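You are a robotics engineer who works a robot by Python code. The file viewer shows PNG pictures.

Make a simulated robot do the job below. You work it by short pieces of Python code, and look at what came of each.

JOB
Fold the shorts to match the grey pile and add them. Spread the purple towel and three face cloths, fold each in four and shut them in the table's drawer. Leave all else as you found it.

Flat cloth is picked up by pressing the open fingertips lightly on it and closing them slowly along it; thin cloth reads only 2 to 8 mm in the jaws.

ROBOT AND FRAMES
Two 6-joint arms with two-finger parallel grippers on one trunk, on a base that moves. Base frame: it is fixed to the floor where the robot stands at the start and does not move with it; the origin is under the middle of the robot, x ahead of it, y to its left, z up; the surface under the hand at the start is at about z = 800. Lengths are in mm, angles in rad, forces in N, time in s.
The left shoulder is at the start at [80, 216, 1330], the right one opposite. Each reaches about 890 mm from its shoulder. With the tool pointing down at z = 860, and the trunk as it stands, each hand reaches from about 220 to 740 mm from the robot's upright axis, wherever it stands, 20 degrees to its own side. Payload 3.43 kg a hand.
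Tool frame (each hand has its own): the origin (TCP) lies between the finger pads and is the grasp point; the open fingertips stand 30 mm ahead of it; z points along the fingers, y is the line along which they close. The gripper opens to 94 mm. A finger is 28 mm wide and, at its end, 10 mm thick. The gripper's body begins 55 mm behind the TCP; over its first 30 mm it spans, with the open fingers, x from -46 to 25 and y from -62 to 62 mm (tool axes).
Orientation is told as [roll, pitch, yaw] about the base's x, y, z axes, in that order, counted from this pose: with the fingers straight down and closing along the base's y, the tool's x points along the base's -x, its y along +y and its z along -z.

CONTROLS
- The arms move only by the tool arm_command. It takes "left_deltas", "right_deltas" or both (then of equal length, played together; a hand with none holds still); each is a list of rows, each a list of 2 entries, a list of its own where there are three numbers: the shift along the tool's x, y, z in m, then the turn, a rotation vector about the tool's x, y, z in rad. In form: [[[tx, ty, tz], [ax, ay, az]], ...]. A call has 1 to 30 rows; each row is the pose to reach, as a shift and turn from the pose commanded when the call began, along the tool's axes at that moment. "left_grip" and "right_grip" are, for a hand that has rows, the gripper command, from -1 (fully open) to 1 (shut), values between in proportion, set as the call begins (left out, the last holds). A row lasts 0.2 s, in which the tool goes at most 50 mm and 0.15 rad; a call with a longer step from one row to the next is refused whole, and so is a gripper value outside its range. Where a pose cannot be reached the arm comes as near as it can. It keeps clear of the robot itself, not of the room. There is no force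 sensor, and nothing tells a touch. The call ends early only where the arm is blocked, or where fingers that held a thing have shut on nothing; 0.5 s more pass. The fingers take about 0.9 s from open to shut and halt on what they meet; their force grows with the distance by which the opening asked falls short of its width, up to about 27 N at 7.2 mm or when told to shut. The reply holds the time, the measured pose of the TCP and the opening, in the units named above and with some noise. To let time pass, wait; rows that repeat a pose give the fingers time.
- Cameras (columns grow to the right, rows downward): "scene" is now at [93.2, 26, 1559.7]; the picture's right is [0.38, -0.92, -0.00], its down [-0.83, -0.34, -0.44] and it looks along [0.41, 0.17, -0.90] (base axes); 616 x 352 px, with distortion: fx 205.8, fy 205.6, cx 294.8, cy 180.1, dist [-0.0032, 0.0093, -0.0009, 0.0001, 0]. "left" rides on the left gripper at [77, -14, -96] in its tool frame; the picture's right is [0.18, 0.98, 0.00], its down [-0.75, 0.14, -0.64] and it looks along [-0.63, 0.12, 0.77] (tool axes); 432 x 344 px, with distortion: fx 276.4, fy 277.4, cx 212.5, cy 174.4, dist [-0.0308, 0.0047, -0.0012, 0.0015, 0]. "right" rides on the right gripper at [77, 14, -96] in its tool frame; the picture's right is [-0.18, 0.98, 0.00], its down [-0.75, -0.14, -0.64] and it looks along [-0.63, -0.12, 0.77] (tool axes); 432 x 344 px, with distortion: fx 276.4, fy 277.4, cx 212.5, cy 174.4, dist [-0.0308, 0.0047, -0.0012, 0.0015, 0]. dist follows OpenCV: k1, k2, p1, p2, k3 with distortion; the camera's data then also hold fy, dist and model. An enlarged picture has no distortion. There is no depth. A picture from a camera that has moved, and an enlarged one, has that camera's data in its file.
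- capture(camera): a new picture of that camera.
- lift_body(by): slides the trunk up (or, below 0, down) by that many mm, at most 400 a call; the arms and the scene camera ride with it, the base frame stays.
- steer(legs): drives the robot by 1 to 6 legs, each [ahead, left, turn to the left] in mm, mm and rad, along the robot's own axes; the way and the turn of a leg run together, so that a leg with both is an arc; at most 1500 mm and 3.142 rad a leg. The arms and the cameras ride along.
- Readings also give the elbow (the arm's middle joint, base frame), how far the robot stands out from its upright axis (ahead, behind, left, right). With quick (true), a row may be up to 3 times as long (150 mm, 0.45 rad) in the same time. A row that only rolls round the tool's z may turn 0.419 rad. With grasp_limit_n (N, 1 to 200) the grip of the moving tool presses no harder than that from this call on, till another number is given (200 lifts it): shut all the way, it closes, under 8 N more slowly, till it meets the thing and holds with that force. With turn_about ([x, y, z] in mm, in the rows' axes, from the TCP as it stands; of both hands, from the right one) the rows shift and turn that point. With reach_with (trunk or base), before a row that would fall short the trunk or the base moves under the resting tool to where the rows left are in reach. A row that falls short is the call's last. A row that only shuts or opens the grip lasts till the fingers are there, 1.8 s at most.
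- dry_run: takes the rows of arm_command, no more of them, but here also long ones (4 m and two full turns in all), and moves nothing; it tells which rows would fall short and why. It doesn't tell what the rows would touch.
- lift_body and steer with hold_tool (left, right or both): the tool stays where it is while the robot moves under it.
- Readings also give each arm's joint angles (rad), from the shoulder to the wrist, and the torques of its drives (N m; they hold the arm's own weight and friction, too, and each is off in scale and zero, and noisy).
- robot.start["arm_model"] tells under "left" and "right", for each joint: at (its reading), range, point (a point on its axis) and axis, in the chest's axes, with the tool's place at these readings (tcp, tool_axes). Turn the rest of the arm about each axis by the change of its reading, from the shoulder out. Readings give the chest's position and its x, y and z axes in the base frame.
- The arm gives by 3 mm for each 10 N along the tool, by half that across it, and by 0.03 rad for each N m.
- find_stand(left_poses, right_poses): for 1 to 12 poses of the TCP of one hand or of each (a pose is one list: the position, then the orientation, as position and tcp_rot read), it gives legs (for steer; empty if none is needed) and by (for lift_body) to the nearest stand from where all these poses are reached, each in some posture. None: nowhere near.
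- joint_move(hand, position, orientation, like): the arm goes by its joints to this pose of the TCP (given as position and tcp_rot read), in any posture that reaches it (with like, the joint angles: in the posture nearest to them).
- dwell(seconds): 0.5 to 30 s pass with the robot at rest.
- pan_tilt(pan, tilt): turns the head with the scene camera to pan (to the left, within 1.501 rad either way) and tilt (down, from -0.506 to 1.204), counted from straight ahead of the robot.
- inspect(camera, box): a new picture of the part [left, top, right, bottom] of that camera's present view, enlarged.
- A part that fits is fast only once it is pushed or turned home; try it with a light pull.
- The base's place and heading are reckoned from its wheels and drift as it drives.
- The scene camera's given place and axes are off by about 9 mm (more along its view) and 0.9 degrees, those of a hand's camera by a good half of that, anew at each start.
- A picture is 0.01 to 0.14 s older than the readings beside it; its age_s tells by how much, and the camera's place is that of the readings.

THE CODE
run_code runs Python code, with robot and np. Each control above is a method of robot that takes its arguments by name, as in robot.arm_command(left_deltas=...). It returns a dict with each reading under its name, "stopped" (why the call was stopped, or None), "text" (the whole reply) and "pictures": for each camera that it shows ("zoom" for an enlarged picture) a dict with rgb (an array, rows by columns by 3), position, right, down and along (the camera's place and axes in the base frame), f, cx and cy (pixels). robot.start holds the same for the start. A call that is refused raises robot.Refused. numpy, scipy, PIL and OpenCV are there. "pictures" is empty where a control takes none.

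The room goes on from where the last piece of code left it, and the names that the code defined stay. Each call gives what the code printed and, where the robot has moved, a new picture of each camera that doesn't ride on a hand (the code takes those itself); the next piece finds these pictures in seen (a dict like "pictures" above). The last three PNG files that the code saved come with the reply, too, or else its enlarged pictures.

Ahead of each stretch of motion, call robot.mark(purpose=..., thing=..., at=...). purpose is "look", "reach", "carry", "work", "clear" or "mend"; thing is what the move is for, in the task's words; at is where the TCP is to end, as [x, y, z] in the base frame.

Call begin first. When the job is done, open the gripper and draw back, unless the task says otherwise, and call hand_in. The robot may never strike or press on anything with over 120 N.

Request:
begin()

```text
The code runs in /workdir/runs/start0.
clock: 0.0
left_position: [514.4, 210.4, 870.9]
left_tcp_rot: [0.0, 0.002, 0.0]
left_gripper_width: 93.9
left_joint angles: [-0.012, 0.255, 0.0, 1.71, 0.0, -1.967, 0.012]
left_joint torques: [-0.14, 12.96, -0.22, 7.29, 0.04, -0.19, 0.01]
left_elbow: [207.0, 214.0, 988.0]
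right_position: [584.2, -173.2, 918.1]
right_tcp_rot: [0.0, 0.0, 0.0]
right_gripper_width: 93.9
right_joint angles: [-0.084, 0.483, 0.0, 1.513, 0.0, -1.997, 0.084]
right_joint torques: [-0.18, 15.96, 0.17, 7.37, -0.17, 0.25, -0.2]
right_elbow: [280.0, -199.0, 1026.0]
trunk travel left (down, up): [-661.0, 179.0]
robot x, y, heading: [-2.0, 0.0, -0.005]
stands out: [630.0, 330.0, 300.0, 300.0]
chest position: [0.3, 0.0, 1329.7]
chest axes: [[1.0, 0.0, -0.0003], [0.0, 1.0, 0.0], [0.0003, 0.0, 1.0]]
head pan, tilt: [0.393, 1.112]
at 0 s; pictures: scene
```

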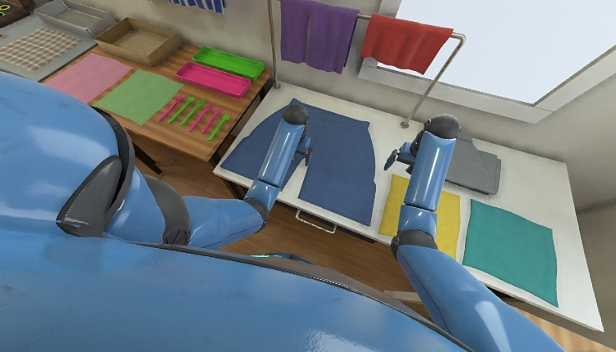

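```python
import numpy as np, cv2
from PIL import Image
print(robot.start.keys())
print(robot.start['text'])
print(robot.start['arm_model'])
def save(p,name,s=1):
    im=Image.fromarray(np.array(p['rgb']).astype(np.uint8))
    if s!=1: im=im.resize((im.width*s,im.height*s),Image.LANCZOS)
    im.save(name)
r=robot.capture(camera='scene'); P0=r['pictures']['scene']
print({k:v for k,v in P0.items() if k!='rgb'})
save(P0,'a.png',3)
r=robot.capture(camera='left'); PL0=r['pictures']['left']; save(PL0,'l.png',2)
r=robot.capture(camera='right'); PR0=r['pictures']['right']; save(PR0,'r.png',2)
```

```text
dict_keys(['stopped', 'text', 'clock', 'left_position', 'left_tcp_rot', 'left_gripper_width', 'left_joint angles', 'left_joint torques', 'left_elbow', 'right_position', 'right_tcp_rot', 'right_gripper_width', 'right_joint angles', 'right_joint torques', 'right_elbow', 'trunk travel left (down, up)', 'robot x, y, heading', 'stands out', 'chest position', 'chest axes', 'head pan, tilt', 'pictures', 'arm_model'])
clock: 0.0
left_position: [514.4, 210.4, 870.9]
left_tcp_rot: [0.0, 0.002, 0.0]
left_gripper_width: 93.9
left_joint angles: [-0.012, 0.255, 0.0, 1.71, 0.0, -1.967, 0.012]
left_joint torques: [-0.14, 12.96, -0.22, 7.29, 0.04, -0.19, 0.01]
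left_elbow: [207.0, 214.0, 988.0]
right_position: [584.2, -173.2, 918.1]
right_tcp_rot: [0.0, 0.0, 0.0]
right_gripper_width: 93.9
right_joint angles: [-0.084, 0.483, 0.0, 1.513, 0.0, -1.997, 0.084]
right_joint torques: [-0.18, 15.96, 0.17, 7.37, -0.17, 0.25, -0.2]
right_elbow: [280.0, -199.0, 1026.0]
trunk travel left (down, up): [-661.0, 179.0]
robot x, y, heading: [-2.0, 0.0, -0.005]
stands out: [630.0, 330.0, 300.0, 300.0]
chest position: [0.3, 0.0, 1329.7]
chest axes: [[1.0, 0.0, -0.0003], [0.0, 1.0, 0.0], [0.0003, 0.0, 1.0]]
head pan, tilt: [0.393, 1.112]
{'left': {'at': [-0.01169, 0.25447, 0.0, 1.71042, 0.0007, -1.96629, 0.01187], 'range': [[-1.8675, 1.8675], [-1.15192, 2.16421], [0.0, 0.0], [0.03491, 2.56563], [-2.86234, 2.86234], [-2.00713, 2.00713], [-3.00197, 3.00197]], 'point': [[79.6, 215.6, 102.1], [79.7, 215.6, 0.2], [107.1, 215.3, -105.0], [206.8, 214.1, -341.2], [314.8, 212.9, -336.3], [514.2, 210.5, -253.3], [514.1, 210.5, -323.3]], 'axis': [[-0.0003, 0.0, 1.0], [-0.0117, -0.9999, 0.0], [0.0, 0.0, 0.0], [-0.0117, -0.9999, 0.0], [-0.9232, 0.0108, -0.3843], [-0.012, -0.9999, 0.0006], [0.0011, 0.0006, 1.0]], 'slides': [False, False, False, False, False, False, False], 'tcp': [513.9, 210.4, -458.3], 'tool_axes': [[-1.0, 0.0001, 0.0011], [0.0001, 1.0, -0.0006], [-0.0011, -0.0006, -1.0]]}, 'right': {'at': [-0.0843, 0.48311, 0.0, 1.5132, -0.00087, -1.99596, 0.0843], 'range': [[-1.8675, 1.8675], [-1.15192, 2.16421], [0.0, 0.0], [0.03491, 2.56563], [-2.86234, 2.86234], [-2.00713, 2.00713], [-3.00197, 3.00197]], 'point': [[79.6, -215.6, 102.1], [79.7, -215.6, 0.2], [130.0, -211.4, -96.0], [280.1, -198.7, -303.5], [387.6, -189.6, -295.2], [583.6, -173.1, -206.1], [583.6, -173.1, -276.1]], 'axis': [[0.0003, 0.0, -1.0], [0.0842, -0.9965, 0.0], [0.0, 0.0, 0.0], [0.0842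, -0.9965, 0.0], [0.9075, 0.0767, 0.413], [0.0838, -0.9965, 0.0008], [0.0007, -0.0007, -1.0]], 'slides': [False, False, False, False, False, False, False], 'tcp': [583.7, -173.2, -411.1], 'tool_axes': [[-1.0, 0.0004, -0.0007], [0.0004, 1.0, -0.0007], [0.0007, -0.0007, -1.0]]}}
{'position': array([  93.2,   26. , 1559.7]), 'right': array([ 3.820e-01, -9.242e-01, -1.000e-04]), 'down': array([-0.8284, -0.3423, -0.4433]), 'along': array([ 0.4097,  0.1694, -0.8964]), 'f': 205.8, 'cx': 294.8, 'cy': 180.1, 'fy': 205.6, 'dist': array([-0.0032,  0.0093, -0.0009,  0.0001,  0.    ]), 'model': 'radial', 'age_s': 0.033}
at 0 s; pictures: a.png, l.png, r.png
```

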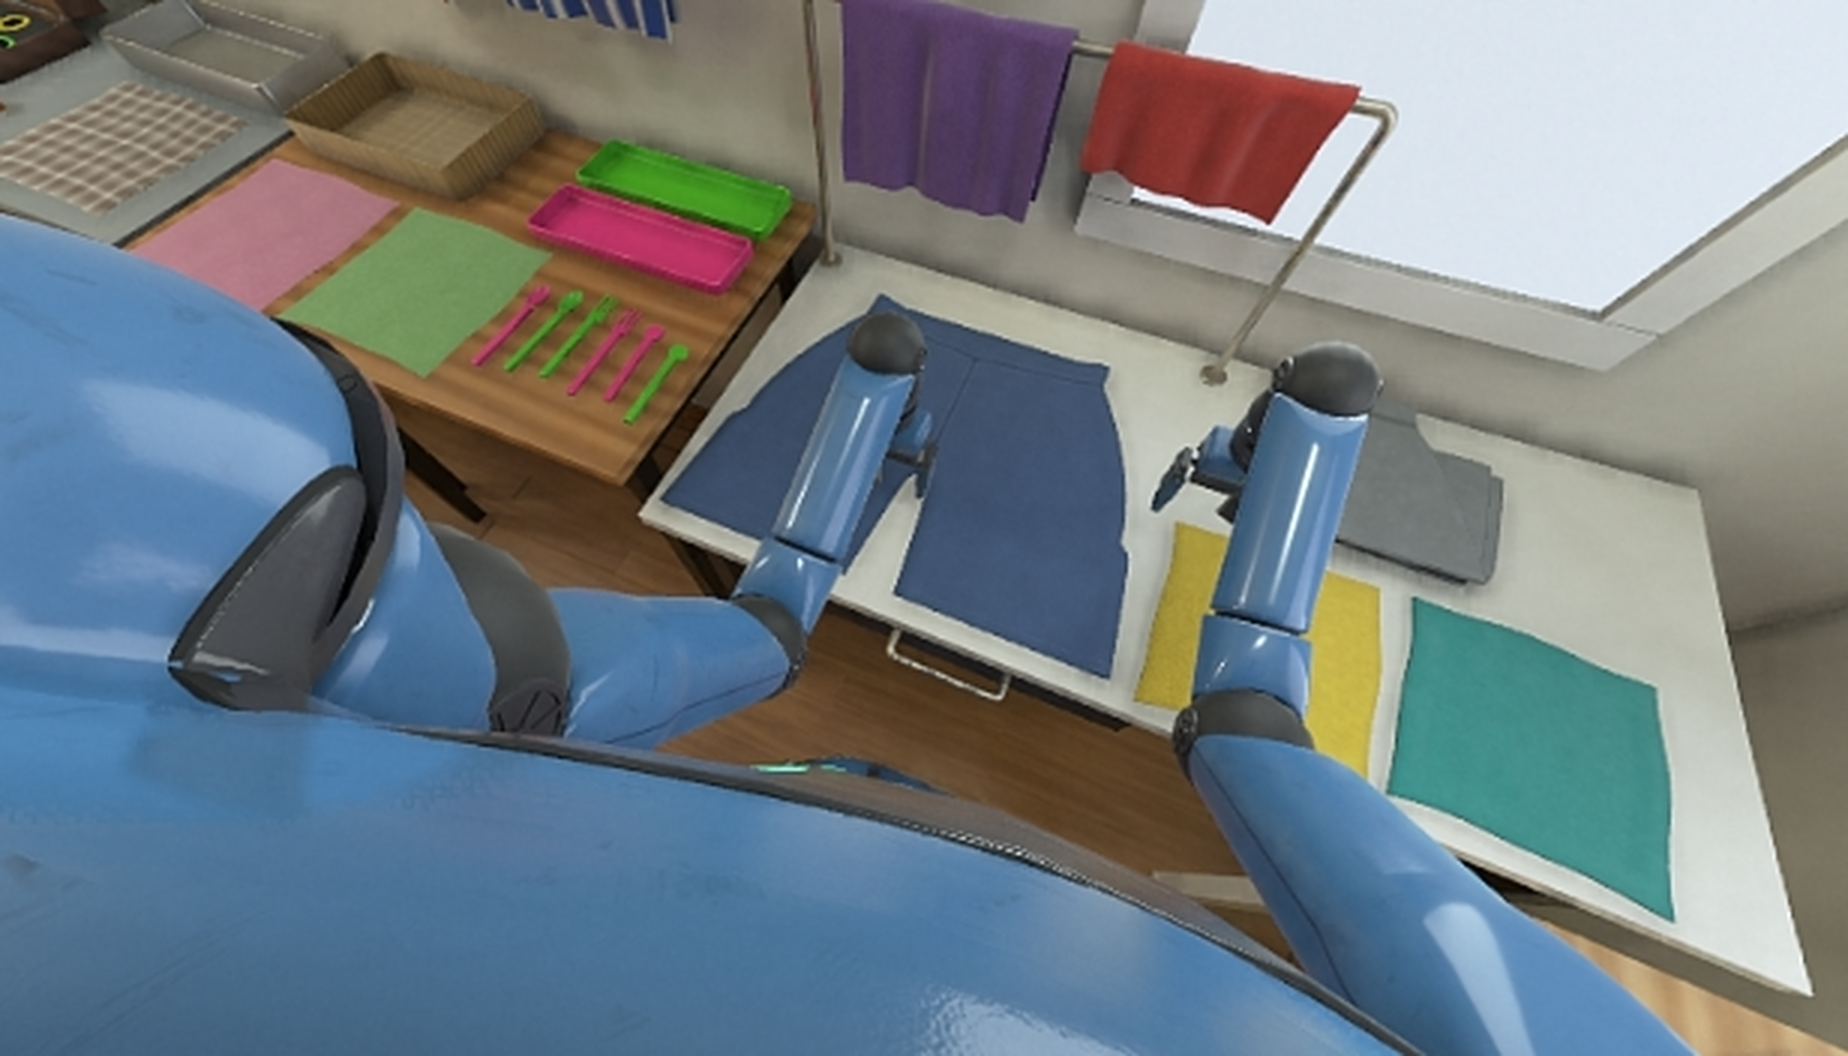

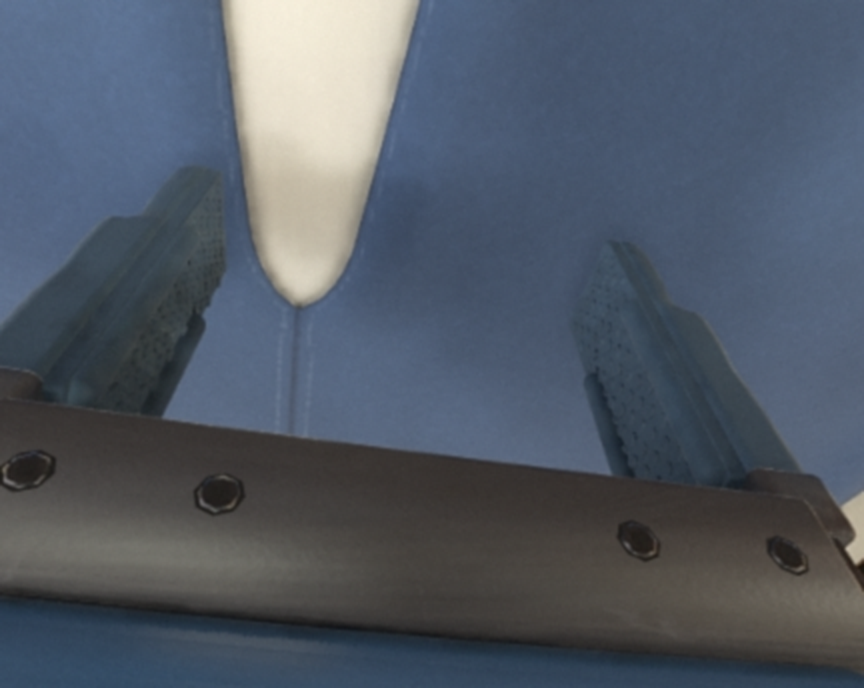

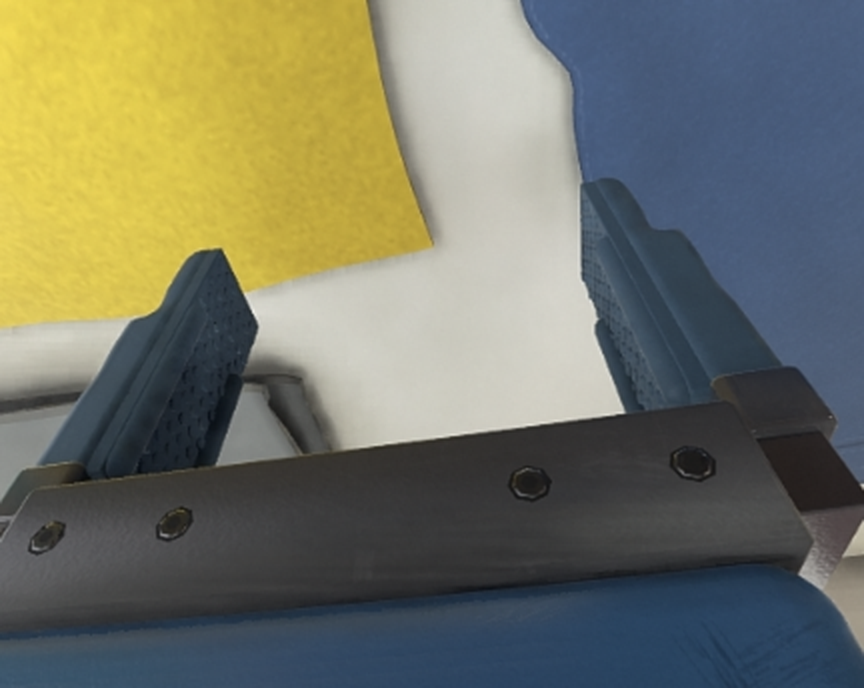

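```python
from scipy.spatial.transform import Rotation as Rot
def proj(p,X):
    X=np.asarray(X,float); d=X-p['position']
    x=d@p['right']; y=d@p['down']; z=d@p['along']
    x=x/z; y=y/z
    D=p.get('dist',None)
    if D is not None:
        k1,k2,p1,p2,k3=D; r2=x*x+y*y; f=1+k1*r2+k2*r2*r2+k3*r2**3
        x,y=x*f+2*p1*x*y+p2*(r2+2*x*x), y*f+p1*(r2+2*y*y)+2*p2*x*y
    u=p['f']*x+p['cx']; v=p.get('fy',p['f'])*y+p['cy']
    u=np.where(z>0,u,-1e4)
    return np.stack([u,v],-1)
def ray(p,u,v):
    x=(u-p['cx'])/p['f']; y=(v-p['cy'])/p.get('fy',p['f'])
    D=p.get('dist',None)
    if D is not None:
        x,y=cv2.undistortPoints(np.array([[[x,y]]],float),np.eye(3),np.array(D,float)).ravel()
    d=p['along']+x*p['right']+y*p['down']
    return d/np.linalg.norm(d)
def bp(p,u,v,z=800):
    d=ray(p,u,v); return p['position']+d*(z-p['position'][2])/d[2]
def tri(obs):
    A=np.zeros((3,3)); b=np.zeros(3)
    for p,u,v in obs:
        d=ray(p,u,v); M=np.eye(3)-np.outer(d,d); A+=M; b+=M@p['position']
    X=np.linalg.solve(A,b)
    return X,[np.round(proj(p,X)-[u,v],1) for p,u,v in obs]
def ortho(ps,name=None,xr=(200,950),yr=(-900,700),z=800,s=1.0,grid=100):
    if isinstance(ps,dict): ps=[ps]
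    H=int((xr[1]-xr[0])*s); W=int((yr[1]-yr[0])*s)
    xs=xr[1]-np.arange(H)/s; ys=yr[1]-np.arange(W)/s
    X=np.stack(list(np.meshgrid(xs,ys,indexing='ij'))+[np.full((H,W),z,float)],-1)
    out=np.zeros((H,W,3),np.uint8)
    for p in ps:
        uv=proj(p,X).astype(np.float32); rgb=np.array(p['rgb']).astype(np.uint8)
        im=cv2.remap(rgb,uv[...,0],uv[...,1],cv2.INTER_CUBIC)
        m=(uv[...,0]>=0)&(uv[...,1]>=0)&(uv[...,0]<=rgb.shape[1]-1)&(uv[...,1]<=rgb.shape[0]-1)
        out[m]=im[m]
    raw=out.copy()
    if grid:
        ov=out.copy()
        for x in range(int(np.ceil(xr[0]/grid))*grid,int(xr[1])+1,grid):
            r=int((xr[1]-x)*s); cv2.line(ov,(0,r),(W,r),(255,255,255),1)
        for y in range(int(np.ceil(yr[0]/grid))*grid,int(yr[1])+1,grid):
            c=int((yr[1]-y)*s); cv2.line(ov,(c,0),(c,H),(255,255,255),1)
        out=cv2.addWeighted(ov,.3,out,.7,0)
        for x in range(int(np.ceil(xr[0]/grid))*grid,int(xr[1])+1,grid):
            r=int((xr[1]-x)*s); cv2.putText(out,str(x),(2,r-2),0,.45,(255,0,0),1)
        for y in range(int(np.ceil(yr[0]/grid))*grid,int(yr[1])+1,grid):
            c=int((yr[1]-y)*s); cv2.putText(out,str(y),(c+2,12),0,.45,(255,0,0),1)
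    if name: Image.fromarray(out).save(name)
    return raw
def zoom(box,cam='scene'):
    r=robot.inspect(camera=cam,box=list(box)); return r['pictures']['zoom']
ortho(P0,'o.png')
Z1=zoom([420,115,520,205]); print({k:v for k,v in Z1.items() if k!='rgb'},Z1['rgb'].shape); save(Z1,'z1.png')
Z2=zoom([200,80,400,250]); save(Z2,'z2.png')
```

```text
{'position': array([  93.2,   26. , 1559.7]), 'right': array([ 3.820e-01, -9.242e-01, -1.000e-04]), 'down': array([-0.8284, -0.3423, -0.4433]), 'along': array([ 0.4097,  0.1694, -0.8964]), 'f': 807.3, 'cx': -374.9, 'cy': 254.8, 'age_s': 0.033} (353, 616, 3)
at 0 s; pictures: o.png, z1.png, z2.png
```

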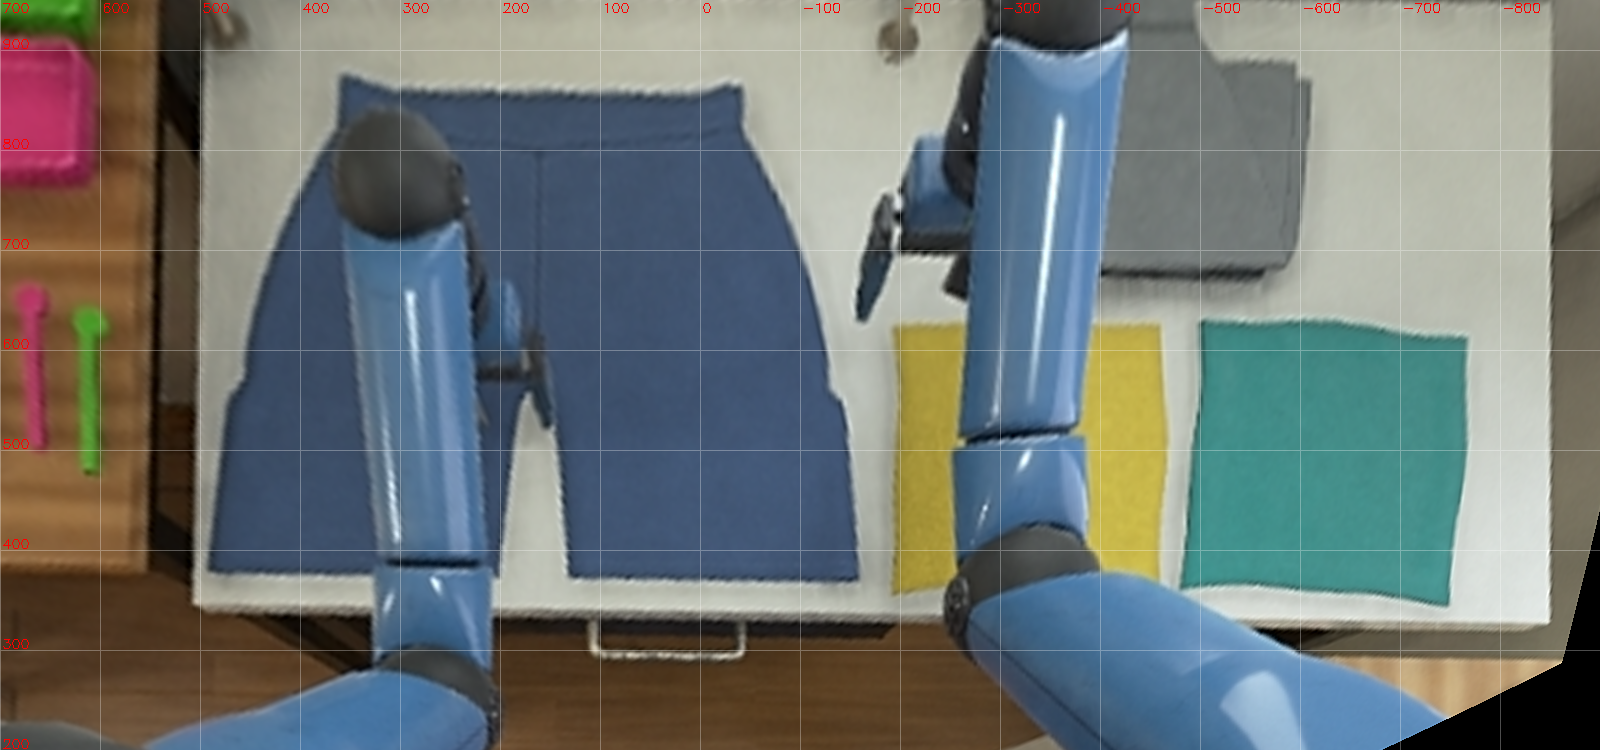

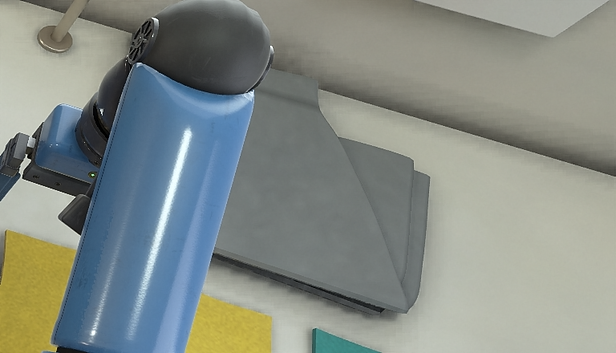

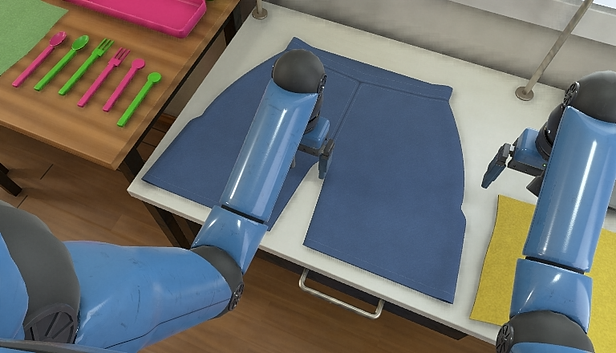

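```python
Z3=zoom([270,0,475,115]); save(Z3,'z1.png',2)
Z4=zoom([440,125,510,200]); save(Z4,'z2.png',2)
Z5=zoom([260,180,400,260]); save(Z5,'z3.png',2)
```

```text
at 0 s; pictures: z1.png, z2.png, z3.png
```

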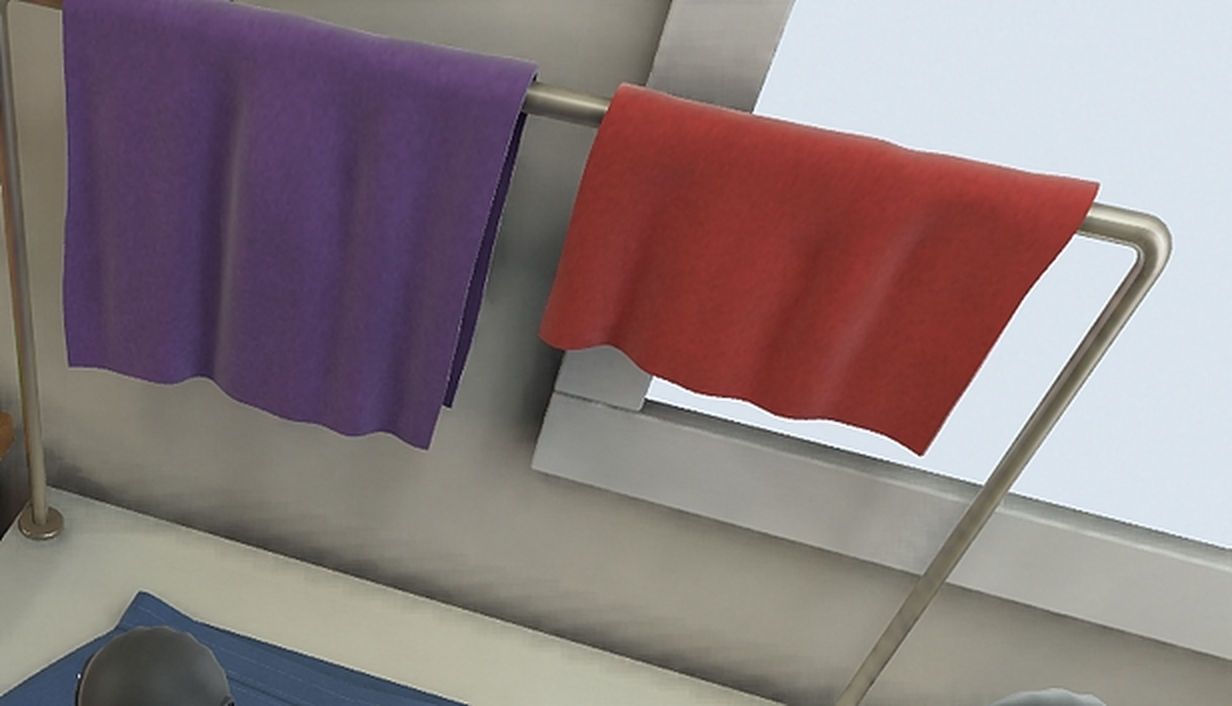

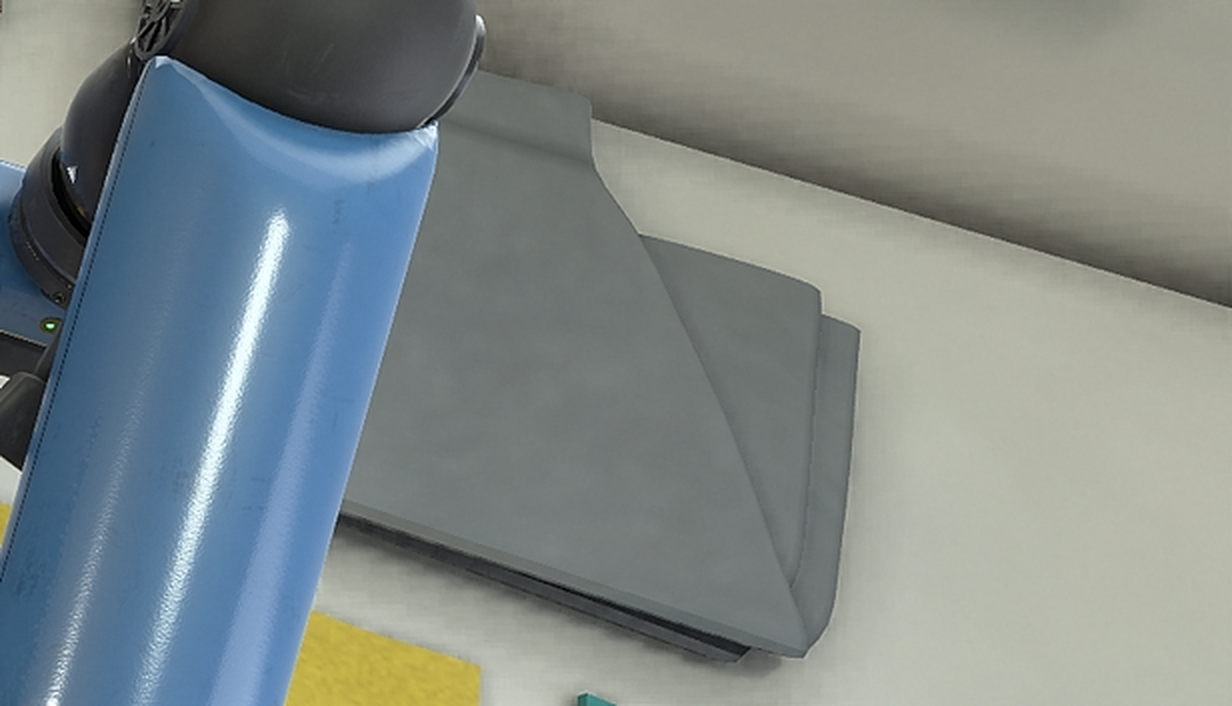

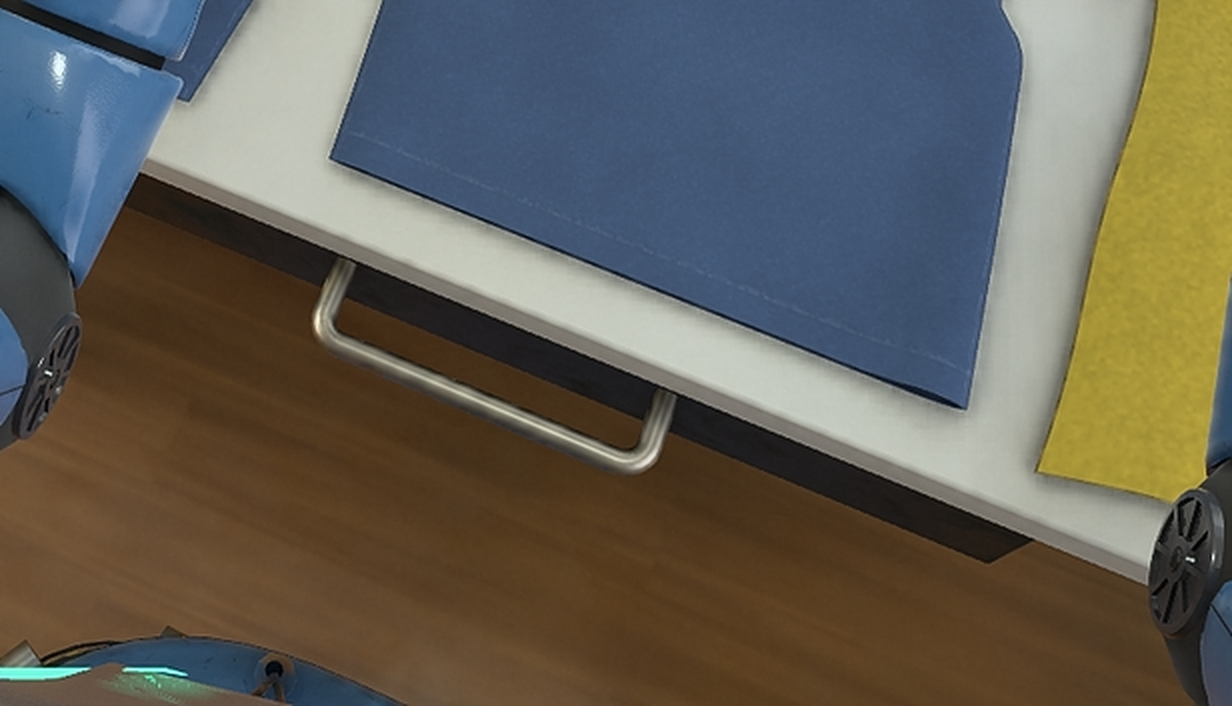

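```python
print('yellow corner', tri([(P0,1177/3-.33,523/3-.33),(PR0,432/2,245/2)]))
for z in (0,200,300,400): print('base front',z,bp(P0,820/3,760/3,z).round())
for u,v in [(660,750),(800,785),(1000,845),(1150,900),(1290,970)]:
    print('chest edge',bp(P0,u/3,v/3,800).round(),bp(P0,u/3,v/3,1300).round())
for z in (0,450,750): print('pale',z,bp(P0,1152/3,875/3,z).round(),bp(P0,1250/3,880/3,z).round(), 'wood',bp(P0,1550/3,920/3,z).round(),bp(P0,1790/3,1040/3,z).round())
AM=robot.start['arm_model']
def fk(h,q,full=False):
    m=AM[h]; R=np.eye(3); t=np.zeros(3); pts=[]
    for i in range(7):
        p=np.array(m['point'][i]); a=np.array(m['axis'][i],float)
        pts.append(R@p+t)
        if np.linalg.norm(a)<.5: continue
        Ri=Rot.from_rotvec(a/np.linalg.norm(a)*(q[i]-m['at'][i])).as_matrix()
        t=R@(p-Ri@p)+t; R=R@Ri
    T=R@np.array(m['tcp'])+t; A=R@np.array(m['tool_axes']).T
    return (T,A,pts) if full else (T,A)
for h in ('left','right'):
    T,A,pts=fk(h,[0]*7,True); print(h,T.round(1),A.round(2),np.round(pts,1))
ortho(P0,'o.png',xr=(-600,1100),yr=(-1400,1200),z=0,s=.5,grid=200)
Zx=zoom([360,260,616,352]); save(Zx,'z1.png',2)
```

```text
yellow corner (array([ 592.85300562, -177.72584897,  850.56612544]), [array([-0.4, -1.6]), array([-6.2, -7.2])])
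base front 0 [203. 239.   0.]
base front 200 [189. 211. 200.]
base front 300 [182. 198. 300.]
base front 400 [175. 184. 400.]
chest edge [ 85. 308. 800.] [  90.  122. 1300.]
chest edge [113. 139. 800.] [ 100.   65. 1300.]
chest edge [142. -92. 800.] [ 110.  -14. 1300.]
chest edge [ 153. -255.  800.] [ 114.  -70. 1300.]
chest edge [ 146. -399.  800.] [ 111. -119. 1300.]
pale 0 [ 265. -546.   -0.] [ 338. -748.   -0.] wood [  510. -1338.     0.] [  474. -1717.     0.]
pale 450 [ 215. -381.  450.] [ 268. -524.  450.] wood [ 390. -945.  450.] [  364. -1214.   450.]
pale 750 [ 182. -271.  750.] [ 221. -376.  750.] wood [ 310. -682.  750.] [ 291. -879.  750.]
left [  79.9  215.6 -884.8] [[-1.  0.  0.]
 [ 0.  1. -0.]
 [-0. -0. -1.]] [[ 7.960e+01  2.156e+02  1.021e+02]
 [ 7.970e+01  2.156e+02  2.000e-01]
 [ 7.970e+01  2.156e+02 -1.085e+02]
 [ 1.168e+02  2.156e+02 -3.622e+02]
 [ 7.980e+01  2.157e+02 -4.638e+02]
 [ 7.990e+01  2.156e+02 -6.798e+02]
 [ 7.990e+01  2.156e+02 -7.498e+02]]
right [  79.7 -215.6 -884.8] [[-1. -0.  0.]
 [-0.  1.  0.]
 [-0.  0. -1.]] [[ 7.960e+01 -2.156e+02  1.021e+02]
 [ 7.970e+01 -2.156e+02  2.000e-01]
 [ 7.970e+01 -2.157e+02 -1.084e+02]
 [ 1.167e+02 -2.156e+02 -3.622e+02]
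 [ 7.970e+01 -2.156e+02 -4.639e+02]
 [ 7.970e+01 -2.157e+02 -6.798e+02]
 [ 7.970e+01 -2.156e+02 -7.498e+02]]
at 0 s; pictures: o.png, z1.png
```

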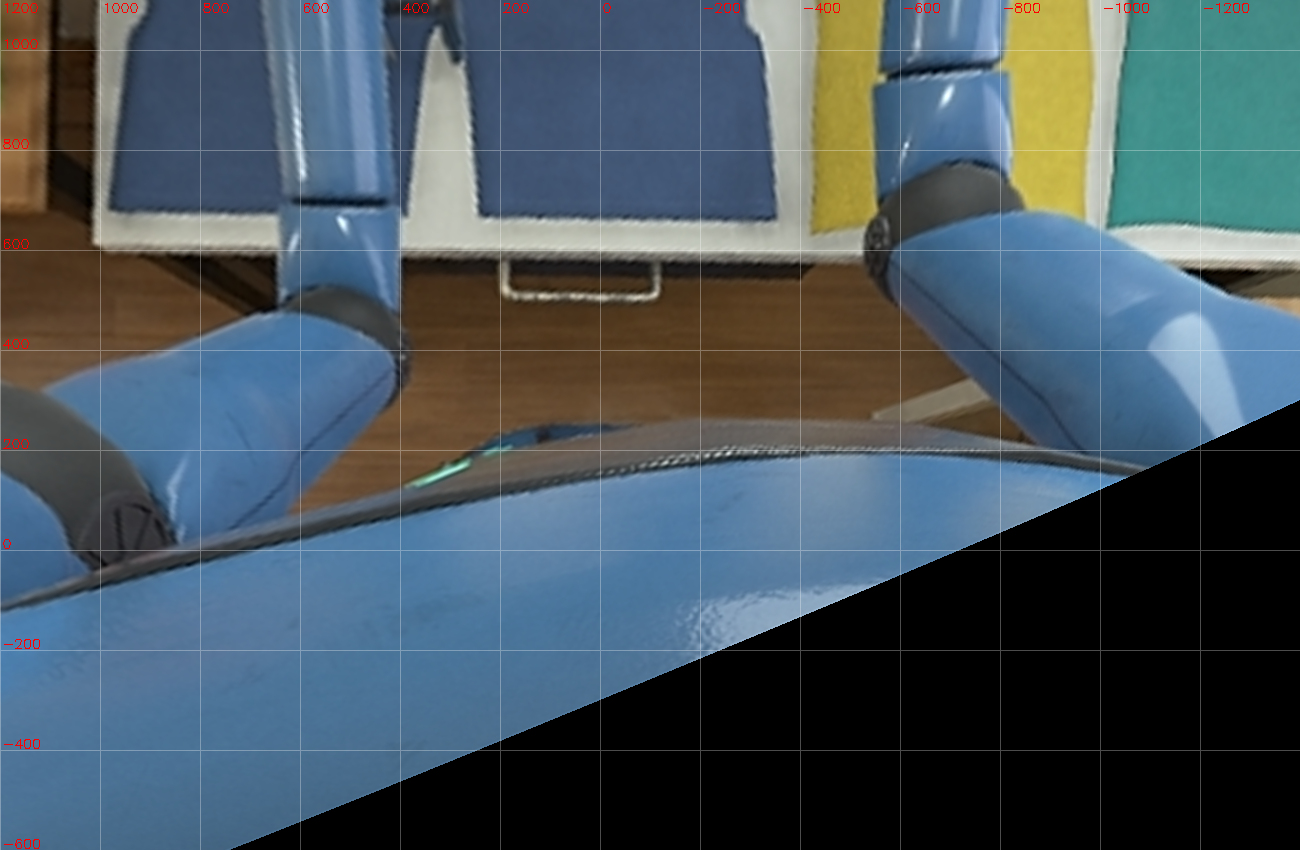

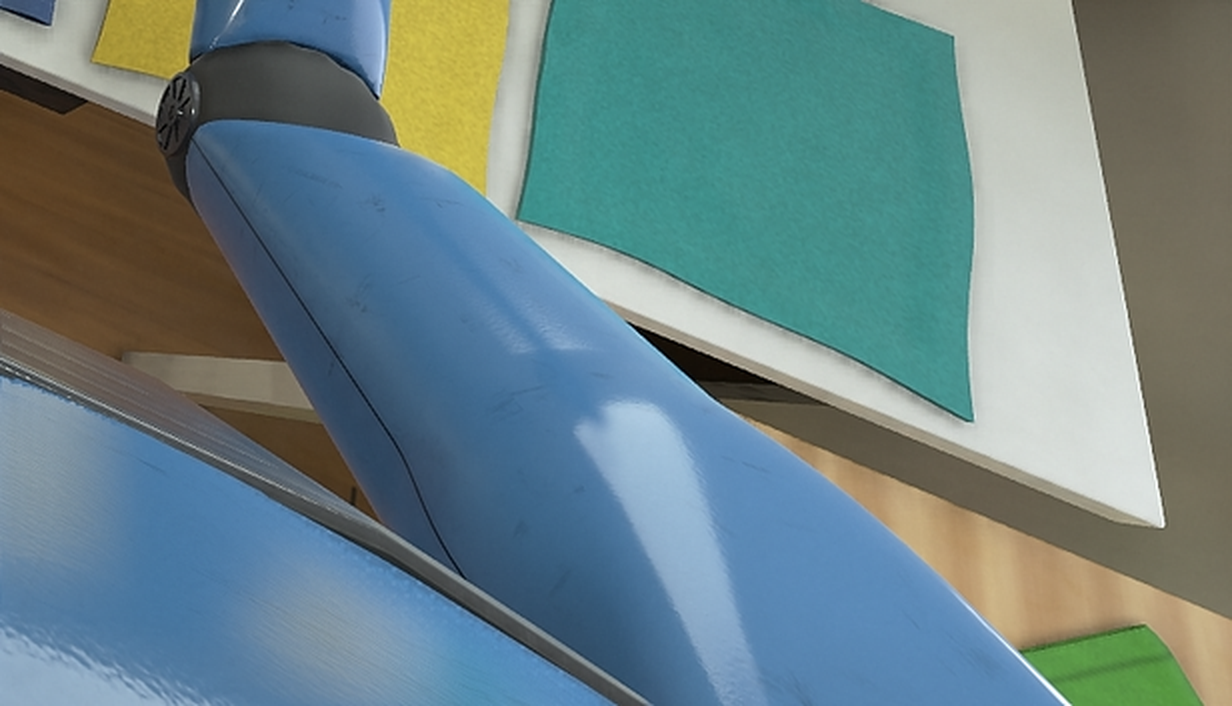

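```python
robot.mark(purpose='look',thing='room to the right of the table',at=[584,-173,918])
r=robot.pan_tilt(pan=-0.95,tilt=0.95)
print(r['text'])
P1=robot.capture(camera='scene')['pictures']['scene']; save(P1,'a.png',3)
```

```text
clock: 1.9
left_position: [514.4, 210.4, 870.9]
left_tcp_rot: [0.0, 0.002, 0.0]
left_gripper_width: 93.9
left_joint angles: [-0.012, 0.255, 0.0, 1.71, 0.0, -1.967, 0.012]
left_joint torques: [-0.18, 12.96, -0.24, 7.21, 0.04, -0.19, 0.0]
left_elbow: [207.0, 214.0, 988.0]
right_position: [584.2, -173.2, 918.1]
right_tcp_rot: [0.0, 0.0, 0.0]
right_gripper_width: 93.9
right_joint angles: [-0.084, 0.483, 0.0, 1.513, -0.002, -1.997, 0.084]
right_joint torques: [-0.08, 15.98, 0.14, 7.21, -0.09, 0.17, -0.14]
right_elbow: [280.0, -199.0, 1026.0]
trunk travel left (down, up): [-661.0, 179.0]
robot x, y, heading: [-2.0, 0.0, -0.005]
stands out: [630.0, 330.0, 300.0, 300.0]
chest position: [0.3, 0.0, 1329.7]
chest axes: [[1.0, 0.0, -0.0003], [0.0, 1.0, 0.0], [0.0003, 0.0, 1.0]]
head pan, tilt: [-0.949, 0.951]
at 2 s; pictures: scene, a.png
```

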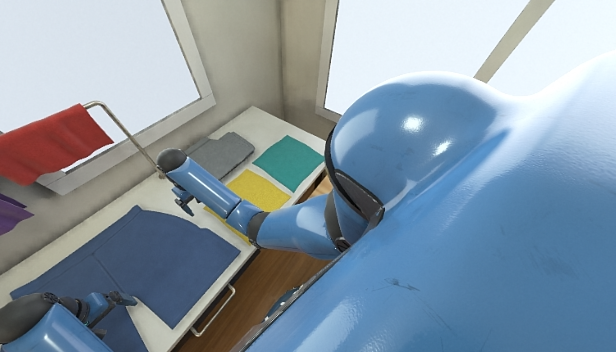

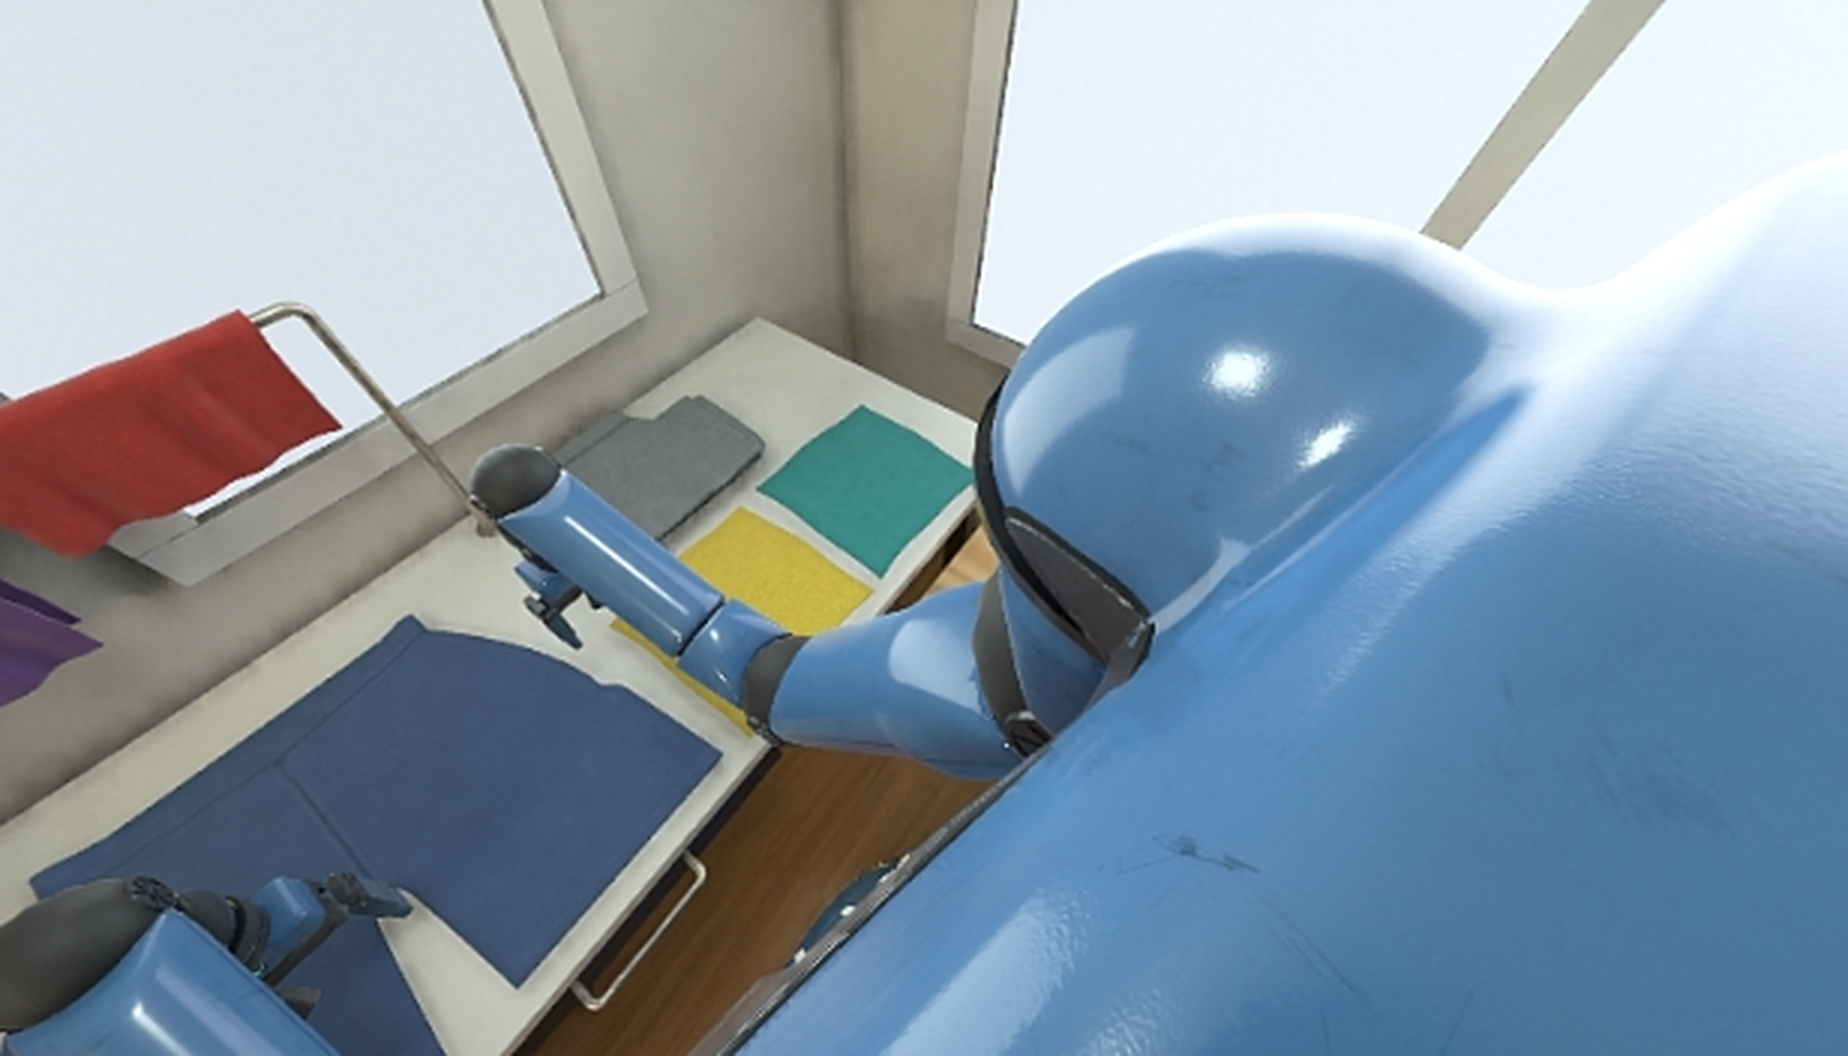

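```python
ortho(P1,'o.png',xr=(250,1050),yr=(-900,600))
Za=zoom([170,120,270,190]); save(Za,'z1.png',2)
Zb=zoom([0,190,260,352]); save(Zb,'z2.png',2)
```

```text
at 2 s; pictures: o.png, z1.png, z2.png
```

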